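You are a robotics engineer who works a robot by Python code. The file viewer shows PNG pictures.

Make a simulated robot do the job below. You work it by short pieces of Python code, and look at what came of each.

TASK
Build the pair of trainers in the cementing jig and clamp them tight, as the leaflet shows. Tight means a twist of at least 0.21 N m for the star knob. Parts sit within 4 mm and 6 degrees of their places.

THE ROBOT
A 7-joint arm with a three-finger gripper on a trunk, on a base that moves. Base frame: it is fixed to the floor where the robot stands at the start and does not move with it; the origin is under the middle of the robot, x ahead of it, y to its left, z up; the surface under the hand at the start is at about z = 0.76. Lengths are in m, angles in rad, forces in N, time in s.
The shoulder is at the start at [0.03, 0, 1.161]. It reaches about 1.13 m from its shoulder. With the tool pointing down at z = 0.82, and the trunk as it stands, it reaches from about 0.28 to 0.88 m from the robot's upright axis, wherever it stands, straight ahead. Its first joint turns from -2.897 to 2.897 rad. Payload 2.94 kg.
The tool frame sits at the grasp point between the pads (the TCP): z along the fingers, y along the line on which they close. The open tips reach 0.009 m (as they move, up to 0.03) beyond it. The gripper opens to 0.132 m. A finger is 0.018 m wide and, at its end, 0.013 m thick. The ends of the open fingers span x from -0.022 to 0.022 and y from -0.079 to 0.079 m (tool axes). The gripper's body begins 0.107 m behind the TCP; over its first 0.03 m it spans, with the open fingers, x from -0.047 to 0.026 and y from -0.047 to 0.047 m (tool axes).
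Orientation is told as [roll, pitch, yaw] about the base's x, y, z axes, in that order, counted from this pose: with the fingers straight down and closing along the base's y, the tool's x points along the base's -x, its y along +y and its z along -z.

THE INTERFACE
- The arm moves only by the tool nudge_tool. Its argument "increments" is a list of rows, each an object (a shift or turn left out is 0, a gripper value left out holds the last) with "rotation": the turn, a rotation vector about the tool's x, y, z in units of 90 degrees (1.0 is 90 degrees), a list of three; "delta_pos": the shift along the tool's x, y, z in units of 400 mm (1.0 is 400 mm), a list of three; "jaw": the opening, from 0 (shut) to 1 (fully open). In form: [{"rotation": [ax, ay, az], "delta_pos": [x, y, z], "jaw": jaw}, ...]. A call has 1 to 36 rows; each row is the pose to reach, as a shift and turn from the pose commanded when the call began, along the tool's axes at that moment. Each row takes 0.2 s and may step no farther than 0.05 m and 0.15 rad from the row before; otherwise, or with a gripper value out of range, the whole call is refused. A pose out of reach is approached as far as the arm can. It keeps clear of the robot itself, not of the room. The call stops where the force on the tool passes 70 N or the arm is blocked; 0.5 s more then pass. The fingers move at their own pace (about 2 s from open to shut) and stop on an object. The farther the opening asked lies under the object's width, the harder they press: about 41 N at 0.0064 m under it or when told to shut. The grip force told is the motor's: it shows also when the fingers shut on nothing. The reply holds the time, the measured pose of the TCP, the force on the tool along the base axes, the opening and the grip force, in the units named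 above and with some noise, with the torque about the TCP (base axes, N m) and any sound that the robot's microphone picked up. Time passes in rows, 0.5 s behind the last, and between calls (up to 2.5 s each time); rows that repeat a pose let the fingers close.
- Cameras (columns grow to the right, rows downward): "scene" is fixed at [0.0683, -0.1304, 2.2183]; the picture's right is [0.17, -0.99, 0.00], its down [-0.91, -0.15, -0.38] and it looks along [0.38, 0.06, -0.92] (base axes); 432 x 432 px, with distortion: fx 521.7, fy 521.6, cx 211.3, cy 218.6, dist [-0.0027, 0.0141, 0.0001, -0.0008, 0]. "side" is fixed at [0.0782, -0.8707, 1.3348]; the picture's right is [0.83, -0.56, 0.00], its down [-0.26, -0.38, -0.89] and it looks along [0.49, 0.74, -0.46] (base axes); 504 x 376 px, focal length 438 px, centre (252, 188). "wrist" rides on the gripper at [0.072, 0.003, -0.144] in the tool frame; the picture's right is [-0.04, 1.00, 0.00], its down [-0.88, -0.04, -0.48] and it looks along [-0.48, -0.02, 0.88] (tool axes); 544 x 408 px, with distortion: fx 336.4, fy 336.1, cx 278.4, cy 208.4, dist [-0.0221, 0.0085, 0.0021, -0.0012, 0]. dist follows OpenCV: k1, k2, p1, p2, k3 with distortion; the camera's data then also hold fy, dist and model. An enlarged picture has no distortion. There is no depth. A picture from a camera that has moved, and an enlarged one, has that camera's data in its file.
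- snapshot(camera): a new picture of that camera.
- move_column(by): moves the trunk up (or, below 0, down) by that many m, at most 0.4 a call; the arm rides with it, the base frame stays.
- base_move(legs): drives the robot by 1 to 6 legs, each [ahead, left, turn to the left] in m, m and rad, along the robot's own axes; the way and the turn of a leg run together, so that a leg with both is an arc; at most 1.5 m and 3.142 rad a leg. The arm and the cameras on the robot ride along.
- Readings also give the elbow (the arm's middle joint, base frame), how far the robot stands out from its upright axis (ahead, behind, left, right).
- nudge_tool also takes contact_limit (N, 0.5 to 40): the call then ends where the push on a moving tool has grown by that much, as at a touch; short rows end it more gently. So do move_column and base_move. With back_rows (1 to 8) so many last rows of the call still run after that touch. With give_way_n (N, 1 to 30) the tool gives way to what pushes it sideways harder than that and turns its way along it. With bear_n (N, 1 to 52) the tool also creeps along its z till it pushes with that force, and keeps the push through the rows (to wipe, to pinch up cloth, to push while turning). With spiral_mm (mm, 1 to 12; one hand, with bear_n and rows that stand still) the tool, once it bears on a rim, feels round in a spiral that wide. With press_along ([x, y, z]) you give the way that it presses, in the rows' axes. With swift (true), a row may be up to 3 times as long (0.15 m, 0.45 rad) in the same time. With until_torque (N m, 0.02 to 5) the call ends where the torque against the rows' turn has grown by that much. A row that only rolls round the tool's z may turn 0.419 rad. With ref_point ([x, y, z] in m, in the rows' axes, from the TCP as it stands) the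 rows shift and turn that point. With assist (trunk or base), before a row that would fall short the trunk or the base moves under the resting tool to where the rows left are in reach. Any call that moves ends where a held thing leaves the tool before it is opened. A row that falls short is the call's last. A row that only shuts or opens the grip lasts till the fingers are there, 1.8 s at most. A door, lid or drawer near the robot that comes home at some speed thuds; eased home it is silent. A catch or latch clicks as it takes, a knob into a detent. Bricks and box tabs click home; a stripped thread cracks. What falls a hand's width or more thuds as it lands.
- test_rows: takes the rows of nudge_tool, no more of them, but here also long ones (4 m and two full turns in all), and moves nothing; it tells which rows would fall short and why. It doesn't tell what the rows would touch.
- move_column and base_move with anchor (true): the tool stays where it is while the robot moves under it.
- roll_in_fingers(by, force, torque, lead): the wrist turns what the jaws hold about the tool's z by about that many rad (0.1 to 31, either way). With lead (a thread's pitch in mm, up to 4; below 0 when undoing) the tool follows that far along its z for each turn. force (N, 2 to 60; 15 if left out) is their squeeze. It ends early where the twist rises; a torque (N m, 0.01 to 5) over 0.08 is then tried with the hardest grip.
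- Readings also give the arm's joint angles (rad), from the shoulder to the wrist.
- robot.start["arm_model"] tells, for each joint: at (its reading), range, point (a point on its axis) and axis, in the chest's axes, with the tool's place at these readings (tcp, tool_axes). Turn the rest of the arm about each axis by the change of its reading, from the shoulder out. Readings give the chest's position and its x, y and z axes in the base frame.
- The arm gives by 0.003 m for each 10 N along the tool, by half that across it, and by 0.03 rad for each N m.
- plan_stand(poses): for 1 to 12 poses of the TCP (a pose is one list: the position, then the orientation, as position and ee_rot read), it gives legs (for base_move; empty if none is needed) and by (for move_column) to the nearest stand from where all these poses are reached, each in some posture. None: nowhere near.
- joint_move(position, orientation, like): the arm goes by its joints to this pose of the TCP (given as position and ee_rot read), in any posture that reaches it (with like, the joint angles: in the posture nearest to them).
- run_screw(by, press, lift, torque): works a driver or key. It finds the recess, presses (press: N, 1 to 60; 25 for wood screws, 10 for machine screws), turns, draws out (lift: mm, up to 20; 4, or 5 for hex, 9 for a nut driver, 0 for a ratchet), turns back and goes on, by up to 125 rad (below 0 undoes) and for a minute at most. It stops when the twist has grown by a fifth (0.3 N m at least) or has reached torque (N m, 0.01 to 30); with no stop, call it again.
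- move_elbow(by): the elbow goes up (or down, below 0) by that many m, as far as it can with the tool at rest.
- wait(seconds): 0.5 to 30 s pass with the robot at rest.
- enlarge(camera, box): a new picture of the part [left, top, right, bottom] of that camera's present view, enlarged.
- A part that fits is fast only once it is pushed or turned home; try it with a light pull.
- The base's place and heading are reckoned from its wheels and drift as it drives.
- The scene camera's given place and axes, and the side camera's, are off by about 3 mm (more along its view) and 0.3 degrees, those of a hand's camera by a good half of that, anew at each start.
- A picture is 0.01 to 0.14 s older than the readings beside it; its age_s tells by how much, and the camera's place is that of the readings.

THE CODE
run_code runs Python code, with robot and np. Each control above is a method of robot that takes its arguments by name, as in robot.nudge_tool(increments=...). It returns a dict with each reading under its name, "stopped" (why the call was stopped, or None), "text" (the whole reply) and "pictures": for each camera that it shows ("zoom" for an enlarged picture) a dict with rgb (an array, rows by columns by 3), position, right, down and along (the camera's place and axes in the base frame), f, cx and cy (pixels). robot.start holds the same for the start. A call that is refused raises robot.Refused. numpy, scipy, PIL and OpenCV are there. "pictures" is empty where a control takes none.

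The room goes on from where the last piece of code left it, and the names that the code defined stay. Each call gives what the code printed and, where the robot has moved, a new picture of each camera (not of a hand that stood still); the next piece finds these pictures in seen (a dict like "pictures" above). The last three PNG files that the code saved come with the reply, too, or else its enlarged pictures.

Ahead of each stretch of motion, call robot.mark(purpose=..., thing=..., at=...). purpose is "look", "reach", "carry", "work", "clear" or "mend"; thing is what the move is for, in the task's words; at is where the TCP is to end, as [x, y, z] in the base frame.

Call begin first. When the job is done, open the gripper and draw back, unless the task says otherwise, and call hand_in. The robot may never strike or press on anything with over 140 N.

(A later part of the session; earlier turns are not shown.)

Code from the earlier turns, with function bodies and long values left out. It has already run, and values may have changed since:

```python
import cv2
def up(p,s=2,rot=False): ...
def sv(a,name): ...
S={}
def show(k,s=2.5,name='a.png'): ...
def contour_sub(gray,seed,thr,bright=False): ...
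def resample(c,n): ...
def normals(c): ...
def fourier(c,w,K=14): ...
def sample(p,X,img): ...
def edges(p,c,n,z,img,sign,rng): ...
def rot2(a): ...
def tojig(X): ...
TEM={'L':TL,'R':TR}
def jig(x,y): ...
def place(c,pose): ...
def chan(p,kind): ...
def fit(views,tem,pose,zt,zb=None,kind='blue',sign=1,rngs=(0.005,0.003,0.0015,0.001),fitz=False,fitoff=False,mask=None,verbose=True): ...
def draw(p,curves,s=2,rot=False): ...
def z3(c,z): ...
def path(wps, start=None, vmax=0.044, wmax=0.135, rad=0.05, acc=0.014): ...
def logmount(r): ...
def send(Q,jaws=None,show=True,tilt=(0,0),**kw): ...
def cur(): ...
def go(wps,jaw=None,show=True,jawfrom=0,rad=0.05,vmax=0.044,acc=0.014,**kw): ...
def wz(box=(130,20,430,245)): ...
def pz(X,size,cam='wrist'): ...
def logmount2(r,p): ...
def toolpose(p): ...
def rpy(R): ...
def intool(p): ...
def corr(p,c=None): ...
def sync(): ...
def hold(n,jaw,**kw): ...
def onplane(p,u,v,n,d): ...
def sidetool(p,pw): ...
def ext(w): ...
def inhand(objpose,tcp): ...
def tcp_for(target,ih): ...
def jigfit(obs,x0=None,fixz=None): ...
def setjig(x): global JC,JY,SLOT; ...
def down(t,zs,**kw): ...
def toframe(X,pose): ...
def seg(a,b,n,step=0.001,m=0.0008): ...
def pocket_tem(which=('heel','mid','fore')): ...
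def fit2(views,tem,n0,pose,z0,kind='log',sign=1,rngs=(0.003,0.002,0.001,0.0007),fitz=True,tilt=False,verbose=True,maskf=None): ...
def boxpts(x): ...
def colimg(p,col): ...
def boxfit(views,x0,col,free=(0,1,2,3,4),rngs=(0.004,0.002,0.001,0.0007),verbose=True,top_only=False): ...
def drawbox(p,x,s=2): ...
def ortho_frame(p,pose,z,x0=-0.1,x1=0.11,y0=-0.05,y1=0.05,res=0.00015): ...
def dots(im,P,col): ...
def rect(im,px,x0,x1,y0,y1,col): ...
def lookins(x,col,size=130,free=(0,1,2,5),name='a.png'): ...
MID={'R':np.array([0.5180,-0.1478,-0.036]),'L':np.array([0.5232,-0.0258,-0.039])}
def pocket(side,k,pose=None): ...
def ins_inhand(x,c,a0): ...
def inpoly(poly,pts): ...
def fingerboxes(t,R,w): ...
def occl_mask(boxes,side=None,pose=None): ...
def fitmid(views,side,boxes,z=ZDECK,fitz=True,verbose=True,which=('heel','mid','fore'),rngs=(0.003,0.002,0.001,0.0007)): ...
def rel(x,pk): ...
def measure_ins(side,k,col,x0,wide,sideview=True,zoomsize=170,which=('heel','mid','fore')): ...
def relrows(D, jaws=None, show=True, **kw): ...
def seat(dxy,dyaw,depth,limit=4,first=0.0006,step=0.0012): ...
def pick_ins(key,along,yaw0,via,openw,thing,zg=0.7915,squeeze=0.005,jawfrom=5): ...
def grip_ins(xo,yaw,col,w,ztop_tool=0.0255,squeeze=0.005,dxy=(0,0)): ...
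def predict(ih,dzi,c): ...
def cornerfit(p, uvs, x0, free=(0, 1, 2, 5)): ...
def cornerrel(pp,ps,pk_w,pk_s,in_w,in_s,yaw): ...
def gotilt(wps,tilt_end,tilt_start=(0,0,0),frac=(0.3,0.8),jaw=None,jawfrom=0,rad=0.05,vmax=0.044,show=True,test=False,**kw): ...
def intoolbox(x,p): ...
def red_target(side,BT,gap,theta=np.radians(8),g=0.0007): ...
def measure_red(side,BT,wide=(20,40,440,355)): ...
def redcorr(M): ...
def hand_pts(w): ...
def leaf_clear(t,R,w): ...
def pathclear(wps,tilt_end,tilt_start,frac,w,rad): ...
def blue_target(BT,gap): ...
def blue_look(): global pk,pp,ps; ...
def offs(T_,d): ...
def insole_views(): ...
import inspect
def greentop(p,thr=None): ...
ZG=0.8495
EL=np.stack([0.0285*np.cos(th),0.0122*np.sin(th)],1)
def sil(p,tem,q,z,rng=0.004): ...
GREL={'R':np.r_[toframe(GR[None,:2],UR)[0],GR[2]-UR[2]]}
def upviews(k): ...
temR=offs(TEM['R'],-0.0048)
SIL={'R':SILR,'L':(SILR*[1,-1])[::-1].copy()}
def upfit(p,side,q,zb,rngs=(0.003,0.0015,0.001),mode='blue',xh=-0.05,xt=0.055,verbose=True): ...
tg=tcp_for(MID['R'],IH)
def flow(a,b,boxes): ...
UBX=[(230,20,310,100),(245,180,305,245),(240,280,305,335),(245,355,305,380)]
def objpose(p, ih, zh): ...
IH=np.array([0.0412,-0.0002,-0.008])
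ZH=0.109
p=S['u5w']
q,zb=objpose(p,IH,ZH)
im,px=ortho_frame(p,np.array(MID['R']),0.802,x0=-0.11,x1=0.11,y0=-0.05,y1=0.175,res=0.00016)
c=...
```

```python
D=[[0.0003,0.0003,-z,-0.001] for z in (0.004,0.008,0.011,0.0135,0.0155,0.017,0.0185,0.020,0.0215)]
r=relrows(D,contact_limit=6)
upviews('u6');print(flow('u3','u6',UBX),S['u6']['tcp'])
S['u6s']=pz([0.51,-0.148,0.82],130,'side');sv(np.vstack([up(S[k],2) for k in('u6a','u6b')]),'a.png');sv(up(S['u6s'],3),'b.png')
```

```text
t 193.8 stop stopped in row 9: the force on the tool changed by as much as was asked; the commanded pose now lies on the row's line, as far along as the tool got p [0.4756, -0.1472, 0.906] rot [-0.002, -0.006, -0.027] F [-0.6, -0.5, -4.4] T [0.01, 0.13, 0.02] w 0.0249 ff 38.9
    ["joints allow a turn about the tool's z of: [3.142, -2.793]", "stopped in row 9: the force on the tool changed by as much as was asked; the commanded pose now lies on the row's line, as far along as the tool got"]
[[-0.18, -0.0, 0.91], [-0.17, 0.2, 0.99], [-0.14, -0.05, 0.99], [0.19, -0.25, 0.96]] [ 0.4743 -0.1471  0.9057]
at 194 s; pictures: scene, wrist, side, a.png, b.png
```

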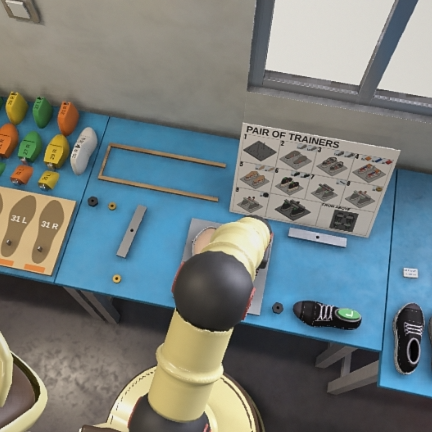

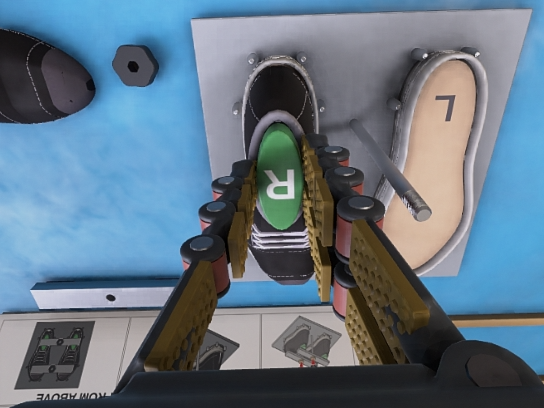

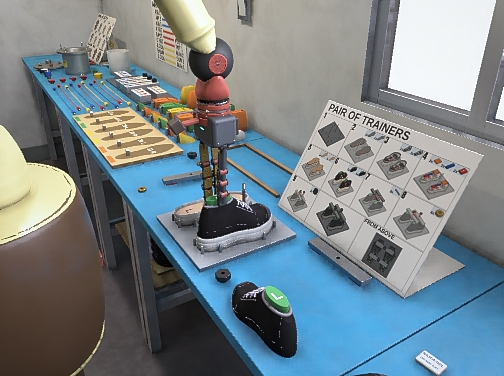

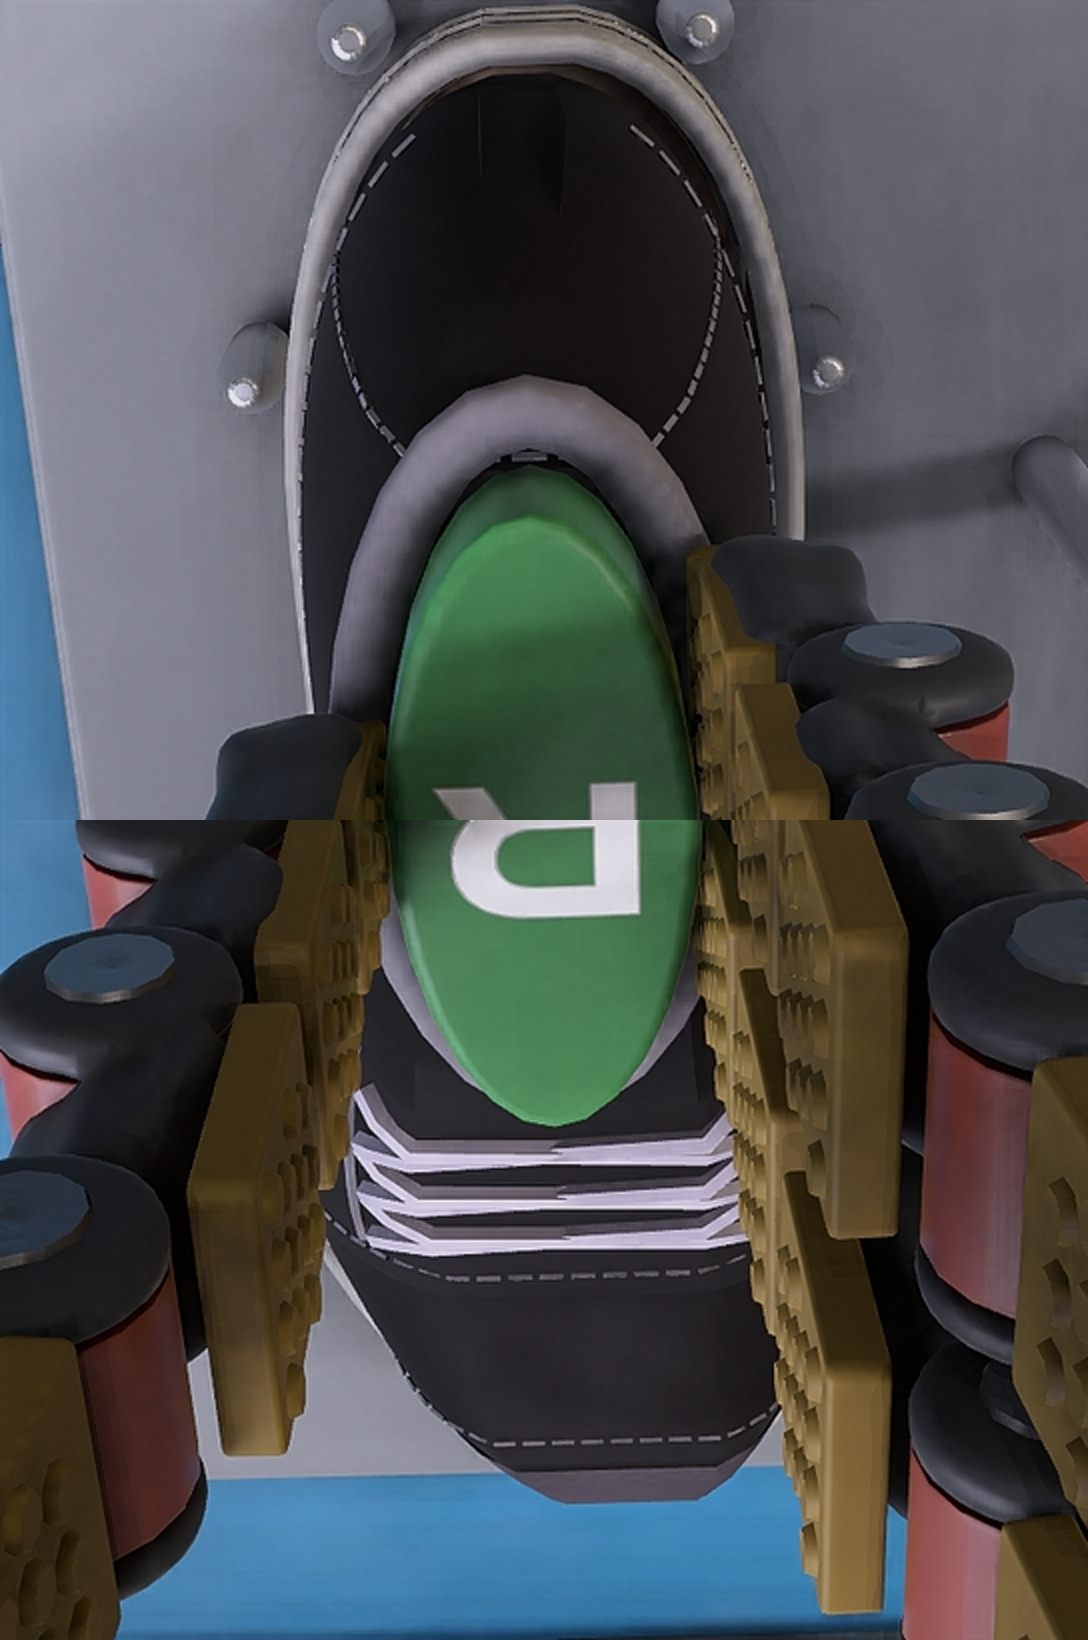

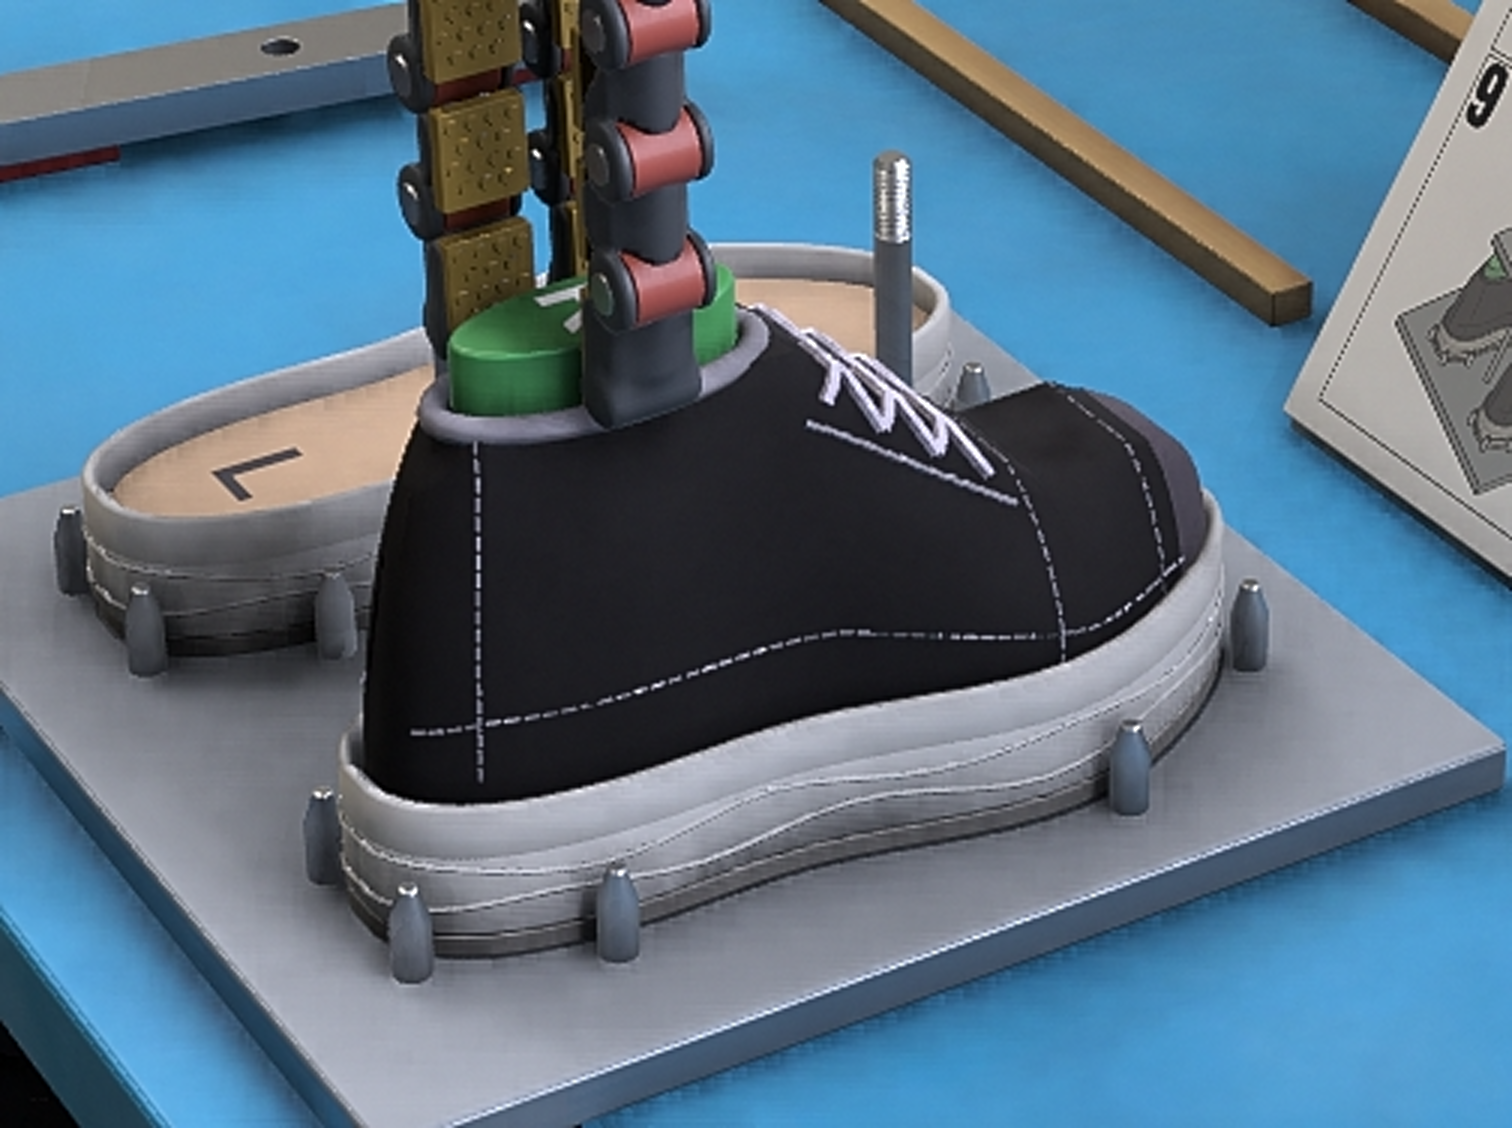

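```python
r=relrows([[0,0,-0.0008,0],[0,0,-0.0016,0]])
robot.mark(purpose='clear',thing='right upper',at=[0.475,-0.148,0.93])
r=relrows([[0,0,0,0]]*2,0.040)
upviews('u7');print(flow('u3','u7',UBX),S['u7']['tcp'])
S['u7s']=pz([0.51,-0.148,0.82],130,'side')
sv(np.vstack([up(S['u7'],2)[:,:1008],up(S['u7s'],2)]),'a.png')
```

```text
t 194.4 stop None p [0.4757, -0.1476, 0.9058] rot [0.003, -0.006, -0.028] F [-1.0, 1.7, -0.1] T [0.14, 0.26, 0.01] w 0.0249 ff 39.3
    ["joints allow a turn about the tool's z of: [3.142, -2.793]"]
t 196.0 stop None p [0.4766, -0.1476, 0.9048] rot [-0.002, -0.005, -0.028] F [-0.7, 0.4, 0.0] T [-0.03, -0.02, 0.0] w 0.04 ff 0.0
    ['mean force: [-0.04, 0.54, -0.5]', "joints allow a turn about the tool's z of: [3.142, -2.793]"]
[[0.28, 0.11, 0.89], [0.32, 0.73, 0.96], [0.75, 0.16, 0.96], [0.83, -0.13, 0.96]] [ 0.4758 -0.1477  0.9047]
at 196 s; pictures: scene, wrist, side, a.png
```

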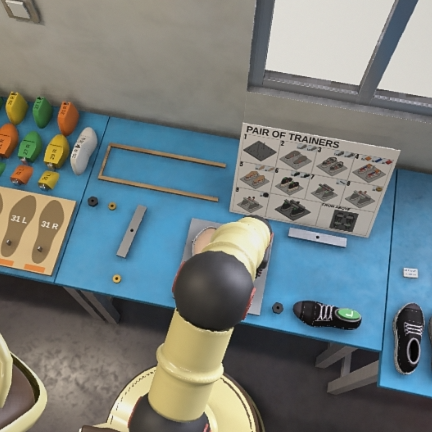

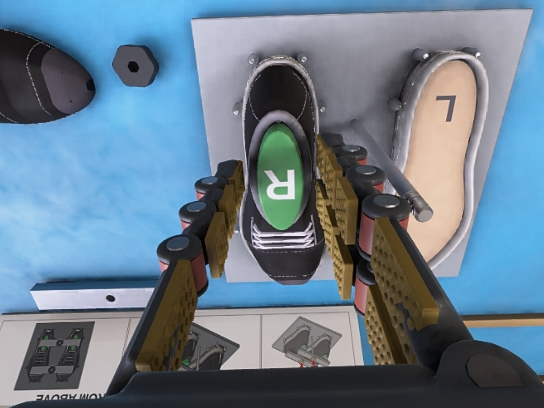

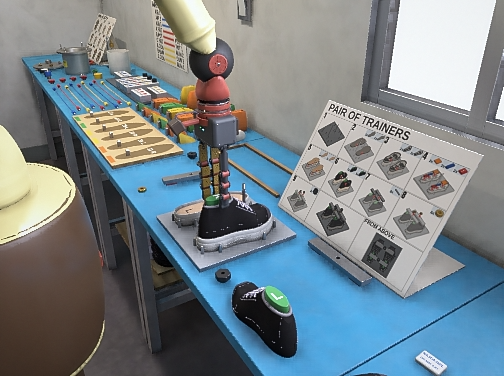

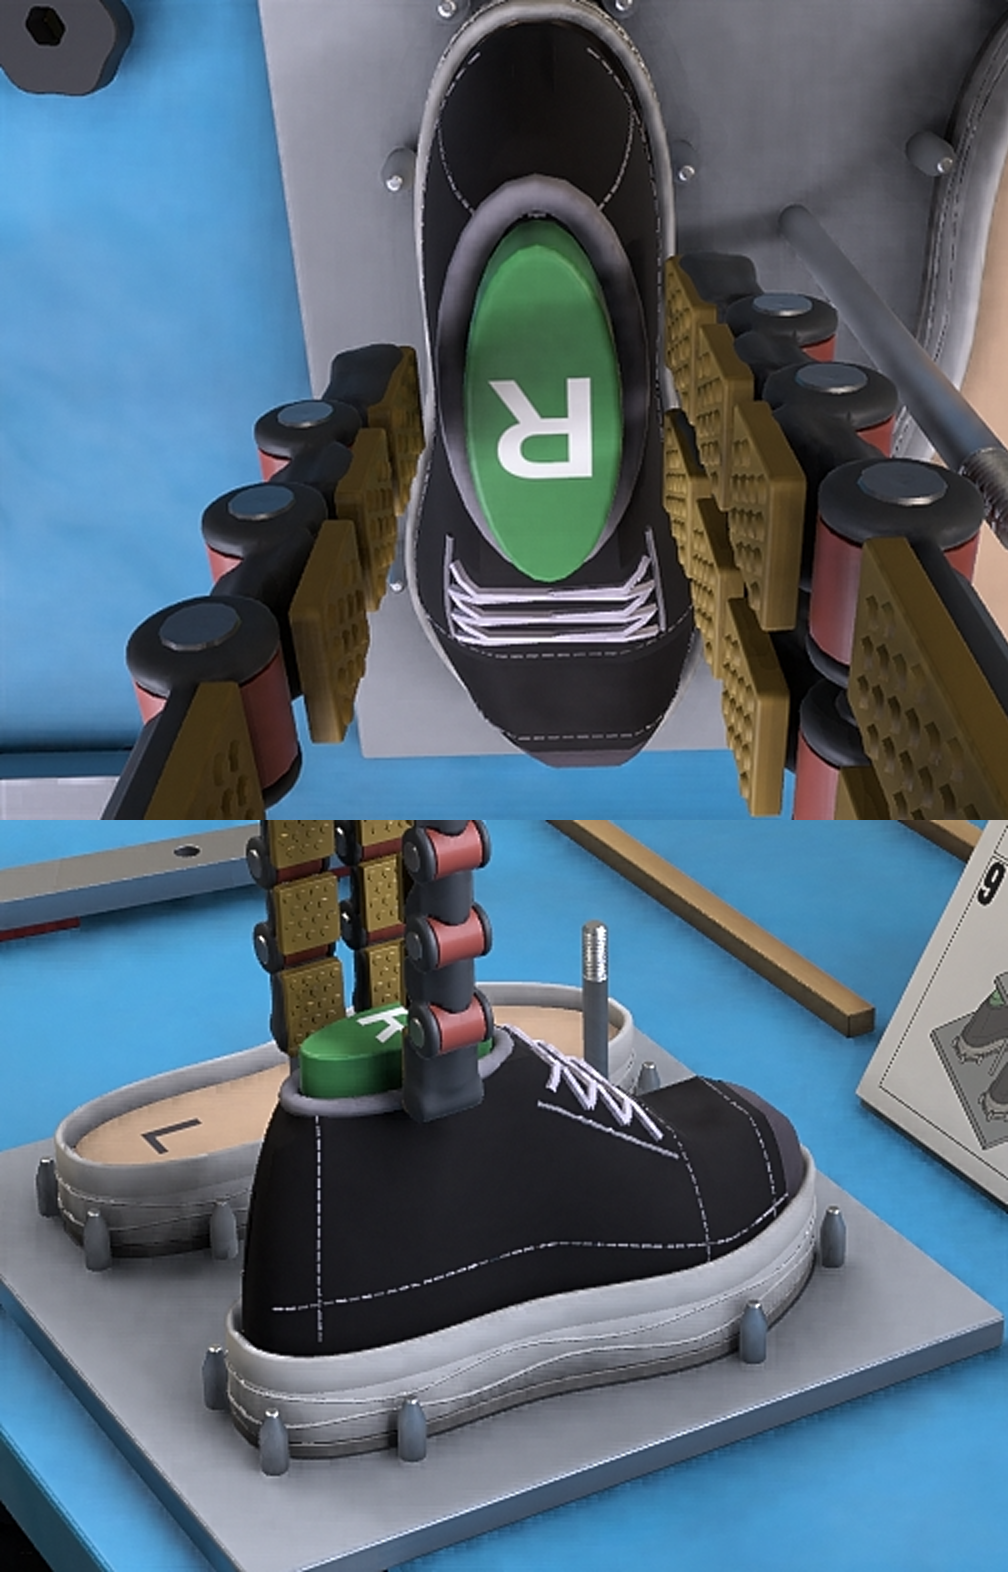

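```python
c=sync()
robot.mark(purpose='reach',thing='left upper',at=[0.4197,-0.433,0.8672])
r=go([(c[0],c[1]-0.001,0.94,c[5]),(0.465,-0.20,0.945,0.1),(0.4197,-0.433,0.925,1.534),(0.4197,-0.433,0.895,1.534)],rad=[0.02,0.03,0.025])
upviews('u8');c=sync();print(c)
g,dz,off=fit([S['u8']],EL,[0.4197,-0.433,1.534],ZG-0.0005,ZG-0.011,kind='green',sign=-1,rngs=(0.004,0.002,0.001),fitoff=True)
q0=np.r_[g[:2]-rot2(g[2]-GREL['L'][2])@GREL['L'][:2],g[2]-GREL['L'][2]];print(q0)
UL=upfit(S['u8'],'L',q0,0.7585,xh=-0.01,xt=0.05)
sv(draw(S['u8'],[(z3(place(SIL['L'],UL),0.769),(255,255,0)),(z3(place(EL,g),ZG),(255,0,0))],3),'a.png')
```

```text
t 200.2 stop None p [0.4192, -0.4327, 0.8951] rot [0.001, 0.007, 1.527] F [0.3, 1.4, -1.2] T [0.02, 0.03, 0.0] w 0.04 ff 0.1
    ["joints allow a turn about the tool's z of: [5.236, -0.524]"]
[ 0.4184 -0.4313  0.8951  0.0005  0.0058  1.526 ]
fit [ 0.4195 -0.4335  1.5351] dz 0.0000 off 0.0004 rms 0.09mm n=84
[ 0.4208 -0.3937  1.5468]
upfit [ 0.4212 -0.3931  1.5312] off 0.15 rms 0.20 n 148
at 200 s; pictures: scene, wrist, side, a.png
```

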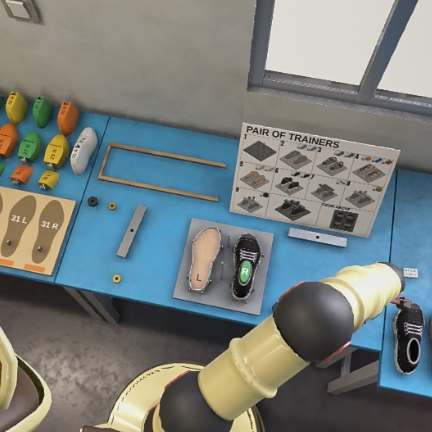

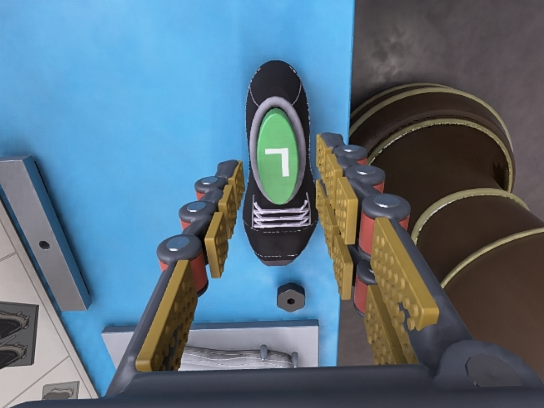

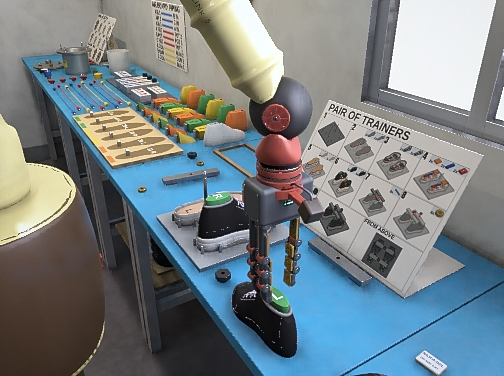

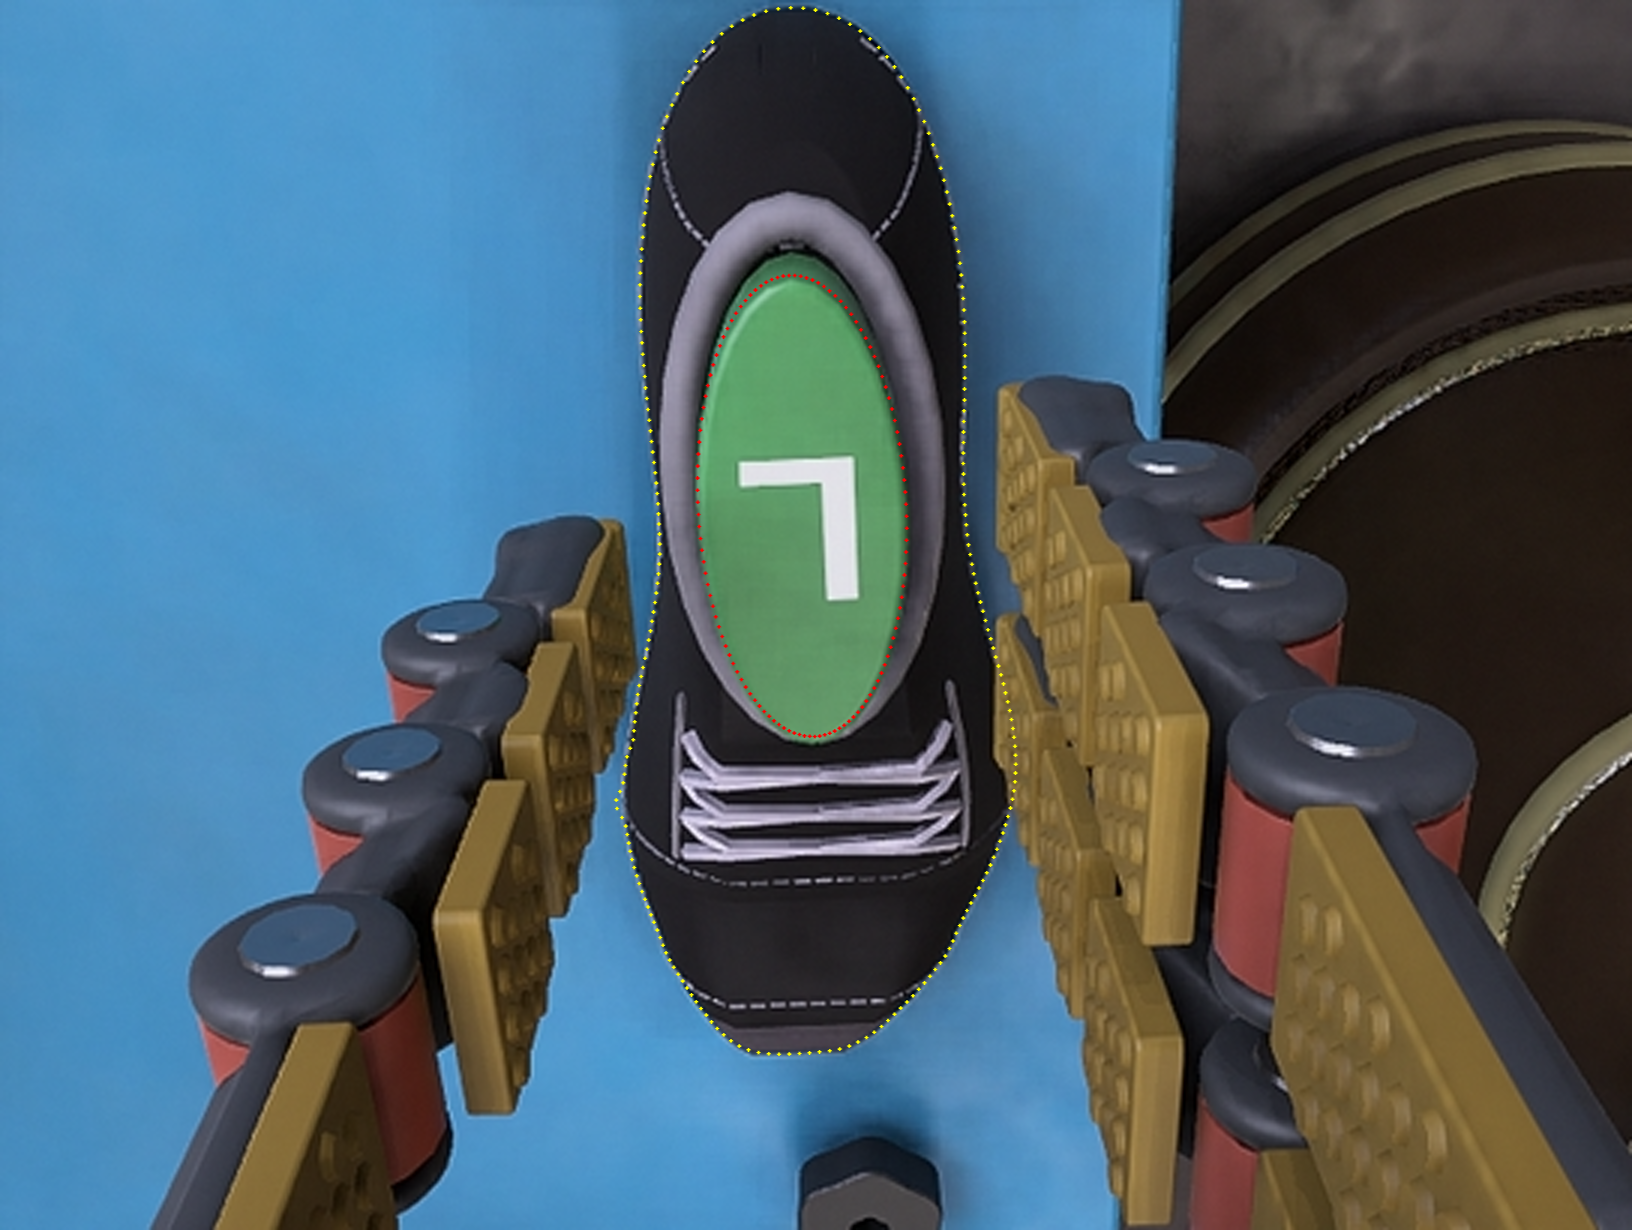

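```python
S['barR_w1']=corr(wz((0,140,250,328)));S['knobR_w1']=pz([0.4215,-0.253,0.775],100)
p=S['u8'];c=np.r_[p['tcp'],rpy(p['R'])[2]]
d=[g[0]-c[0],g[1]-c[1],1.533-c[3]];print(d);dz=0.8672-0.8951
r=relrows([[d[0]*s,d[1]*s,dz*u,d[2]*s] for s,u in((0.6,0.3),(1,0.65),(1,0.9),(1,1))]+[[d[0],d[1],dz,d[2]]]*4,[0.036]*4+[0.015]*4)
upviews('u9');p=S['u9'];c=np.r_[p['tcp'],rpy(p['R'])[2]];print(c,rpy(p['R']))
q=upfit(p,'L',UL,0.7585);print(inhand(q,c))
print(flow('u3','u9',UBX))
sv(draw(p,[(z3(place(SIL['L'],q),0.769),(255,255,0))],3),'a.png')
```

```text
[np.float64(0.0010211261728622079), np.float64(-0.002182061334584706), np.float64(0.0069647528664011915)]
t 203.4 stop None p [0.4202, -0.435, 0.8672] rot [0.004, 0.002, 1.535] F [0.0, -0.4, 0.8] T [-0.01, 0.02, -0.03] w 0.0248 ff 36.7
    ['mean force: [-0.13, -0.24, -0.08]', "joints allow a turn about the tool's z of: [5.236, -0.524]"]
[ 0.4197 -0.4342  0.8658  1.535 ] [0.0064 0.0029 1.535 ]
upfit [ 0.4208 -0.3945  1.5364] off 0.08 rms 0.21 n 103
[0.0397 0.0003 0.0014]
[[-1.31, -1.17, 0.93], [-3.95, -10.69, 0.31], [-0.22, -0.11, 0.94], [-12.0, 9.75, 0.73]]
at 203 s; pictures: scene, wrist, side, a.png
```

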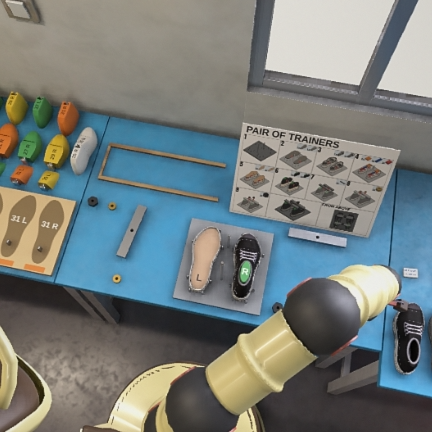

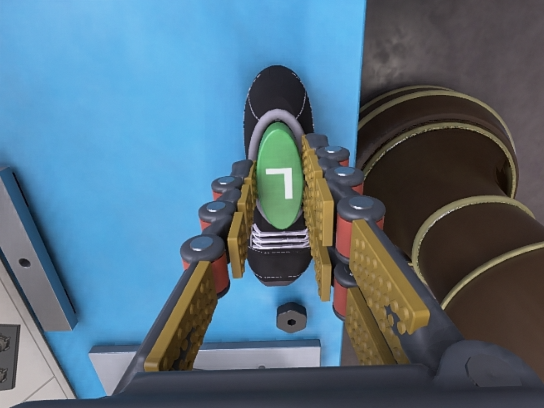

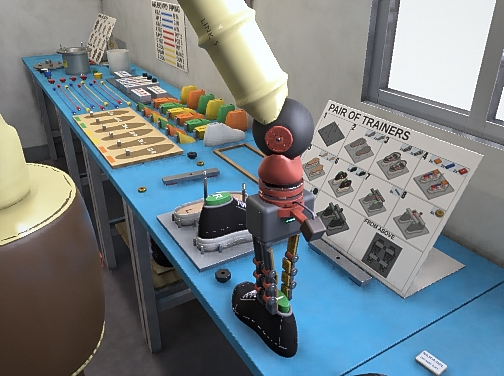

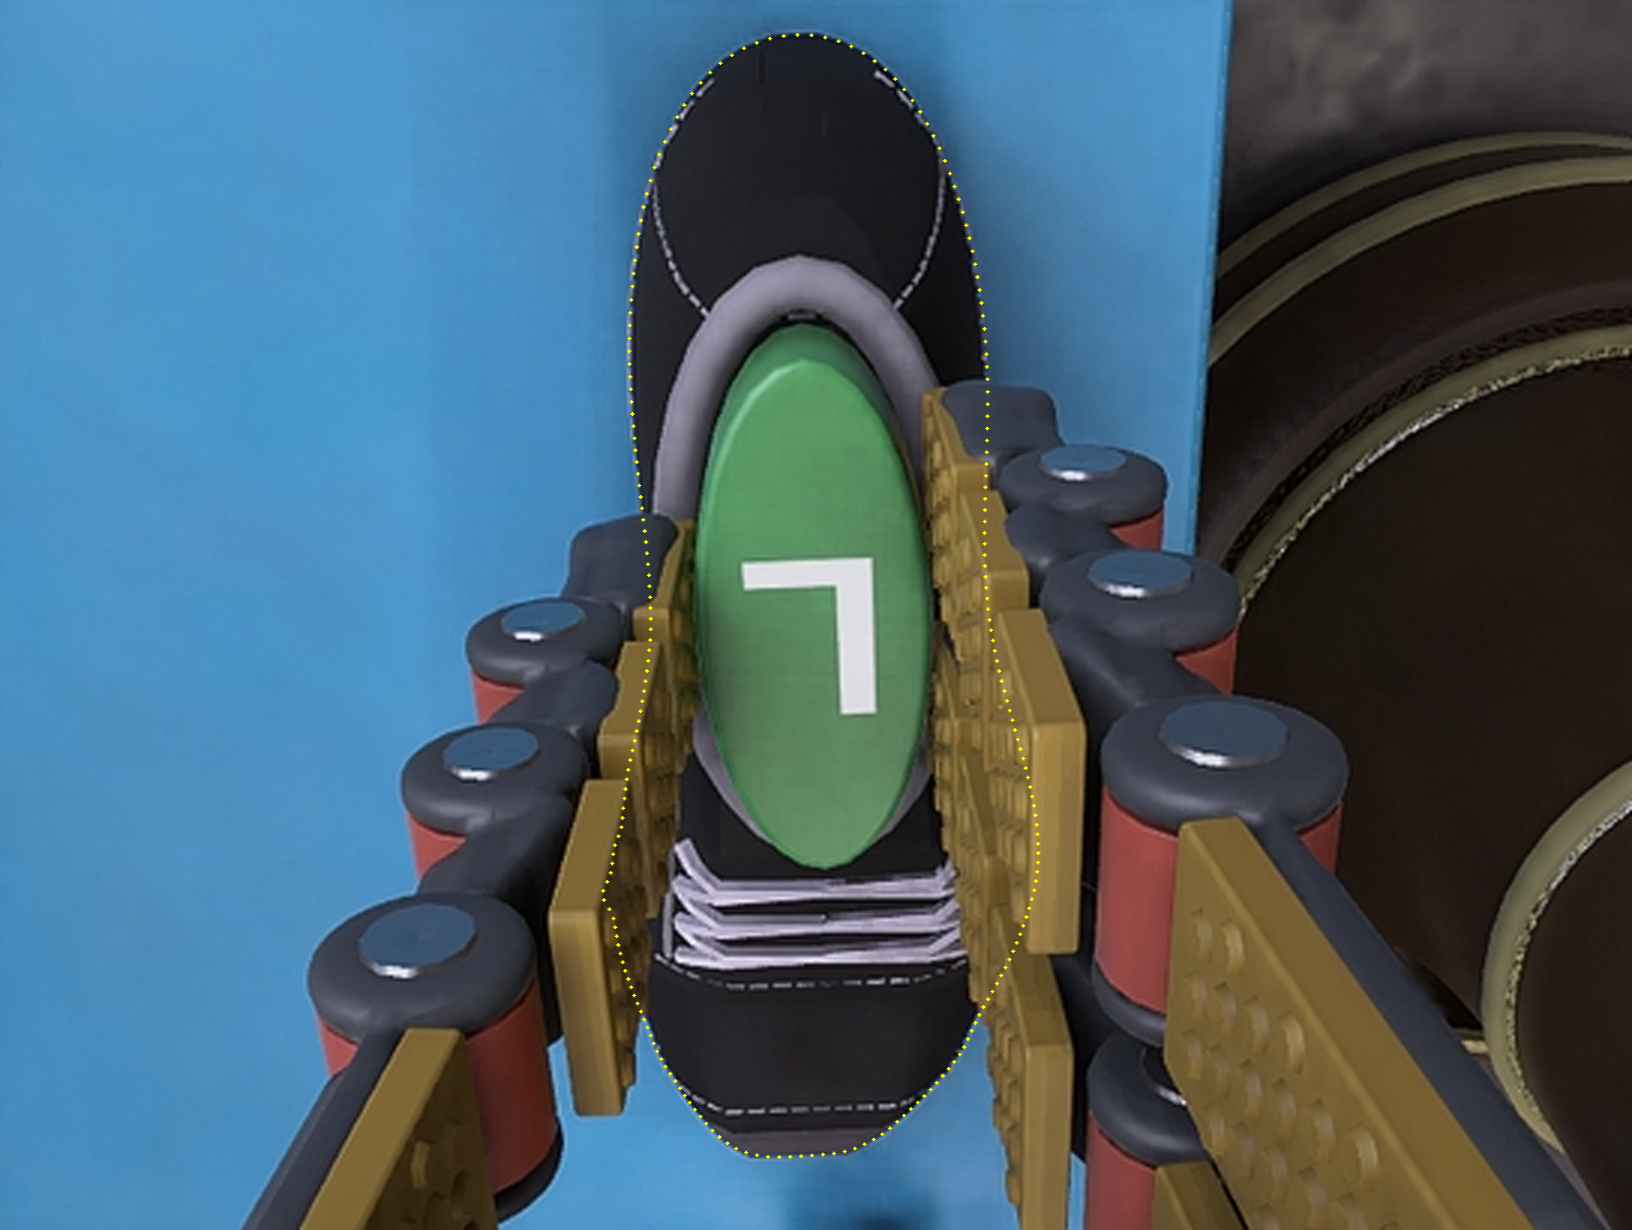

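```python
S['barR_w2']=corr(wz((0,150,250,338)))
Xo=p['R'].T@(np.r_[q[:2],0.7585]-p['tcp']);print(Xo)
IH=np.array([-Xo[0],Xo[1],q[2]-c[3]]);ZH=Xo[2];print(IH,ZH)
tg=tcp_for(np.array(MID['L'])+[-0.0005,0,0],IH);print(tg);c=sync()
robot.mark(purpose='carry',thing='left upper',at=[tg[0],tg[1],0.904])
wps=[(c[0],c[1],0.93,c[5]),(0.44,-0.33,1.056,0.95),(0.47,-0.14,1.06,0.05),(tg[0],tg[1],1.056,tg[2]),(tg[0],tg[1],0.921,tg[2])]
Q=path(wps,cur(),rad=[0.03,0.06,0.05,0.035],vmax=0.040,acc=0.011);print(len(Q))
for qq in Q:
    o=place(SIL['L']+IH[:2],[qq[0],qq[1],qq[3]]);print(np.round(qq,3),'bottom %.3f ymax %.3f xmax %.3f'%(qq[2]-ZH,o[:,1].max(),o[:,0].max()),'post %.3f'%np.linalg.norm(o-[0.48,-0.085],axis=1).min())
```

```text
[-0.04   -0.0004  0.1072]
[ 0.04   -0.0004  0.0014] 0.1071634805890202
[ 0.4826 -0.0237 -0.0374]
22
[ 0.42  -0.434  0.877  1.535] bottom 0.769 ymax -0.294 xmax 0.461 post 0.214
[ 0.42  -0.434  0.898  1.535] bottom 0.791 ymax -0.294 xmax 0.461 post 0.214
[ 0.421 -0.429  0.93   1.505] bottom 0.823 ymax -0.290 xmax 0.465 post 0.208
[ 0.425 -0.408  0.962  1.388] bottom 0.854 ymax -0.271 xmax 0.478 post 0.188
[ 0.429 -0.384  0.99   1.256] bottom 0.883 ymax -0.252 xmax 0.496 post 0.167
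[ 0.434 -0.361  1.018  1.123] bottom 0.911 ymax -0.235 xmax 0.514 post 0.150
[ 0.439 -0.336  1.039  0.991] bottom 0.931 ymax -0.219 xmax 0.531 post 0.136
[ 0.443 -0.31   1.051  0.859] bottom 0.944 ymax -0.203 xmax 0.548 post 0.124
[ 0.447 -0.283  1.056  0.726] bottom 0.949 ymax -0.187 xmax 0.564 post 0.111
[ 0.452 -0.255  1.058  0.594] bottom 0.950 ymax -0.171 xmax 0.577 post 0.097
[ 0.456 -0.227  1.058  0.462] bottom 0.951 ymax -0.155 xmax 0.589 post 0.082
[ 0.461 -0.199  1.059  0.33 ] bottom 0.952 ymax -0.139 xmax 0.598 post 0.069
[ 0.465 -0.169  1.059  0.197] bottom 0.952 ymax -0.120 xmax 0.605 post 0.054
[ 0.47  -0.131  1.059  0.078] bottom 0.952 ymax -0.091 xmax 0.611 post 0.020
[ 0.475 -0.093  1.058  0.015] bottom 0.951 ymax -0.057 xmax 0.615 post 0.018
[ 0.479 -0.054  1.057 -0.015] bottom 0.950 ymax -0.021 xmax 0.619 post 0.005
[ 0.482 -0.025  1.034 -0.036] bottom 0.927 ymax 0.006 xmax 0.622 post 0.034
[ 0.483 -0.024  0.996 -0.037] bottom 0.889 ymax 0.008 xmax 0.622 post 0.035
[ 0.483 -0.024  0.966 -0.037] bottom 0.859 ymax 0.008 xmax 0.622 post 0.035
[ 0.483 -0.024  0.944 -0.037] bottom 0.836 ymax 0.008 xmax 0.622 post 0.035
[ 0.483 -0.024  0.929 -0.037] bottom 0.821 ymax 0.008 xmax 0.622 post 0.035
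[ 0.483 -0.024  0.921 -0.037] bottom 0.814 ymax 0.008 xmax 0.622 post 0.035
at 203 s; pictures: 679_zoom.png
```

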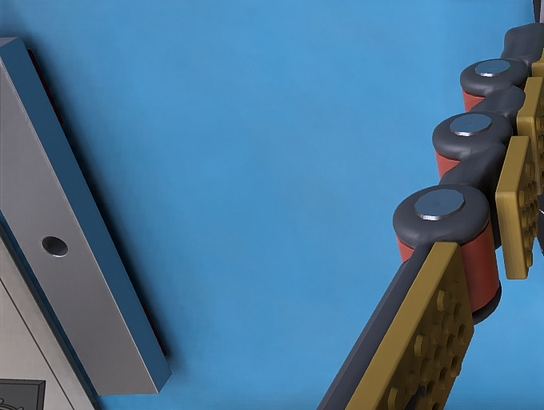

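```python
r=go(wps,rad=[0.03,0.06,0.05,0.035],vmax=0.040,acc=0.011)
upviews('v1');print(flow('u9','v1',UBX))
S['v1w']=corr(wz((40,10,380,290)))
def upcheck(p,side):
    q,zb=objpose(p,IH,ZH);print(q,zb,rpy(p['R']));o='R' if side=='L' else 'L';m=np.array(MID[side])
    y0,y1=(-0.175,0.05) if side=='L' else (-0.05,0.175)
    im,px=ortho_frame(p,m,0.802,x0=-0.11,x1=0.11,y0=y0,y1=y1,res=0.00016)
    for c,col in [(TEM[side],(0,255,0)),(offs(TEM[side],-0.0035),(0,255,255)),(toframe(place(offs(TEM[side],-0.0048),q),m),(255,0,0)),(toframe(place(TEM[o],MID[o]),m),(0,255,0))]:
        for u in px(c): cv2.circle(im,(int(u[0]),int(u[1])),1,col,-1)
    return im
sv(upcheck(S['v1w'],'L'),'a.png');sv(up(S['v1a'],2),'b.png')
S['v1s']=pz([0.52,-0.03,0.83],130,'side');sv(up(S['v1s'],2),'c.png')
```

```text
t 209.0 stop None p [0.4825, -0.0231, 0.9227] rot [-0.006, -0.003, -0.035] F [-0.8, 0.0, -3.6] T [0.02, 0.15, 0.0] w 0.0248 ff 36.3
    ["joints allow a turn about the tool's z of: [2.793, -3.142]"]
[[-0.05, 0.36, 0.89], [0.01, 0.56, 0.78], [0.03, 0.08, 0.97], [-0.3, -0.13, 0.94]]
[ 0.5205 -0.0251 -0.0351] 0.8153118798403514 [-0.0042 -0.0014 -0.0365]
at 209 s; pictures: scene, wrist, side, a.png, b.png, c.png
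```

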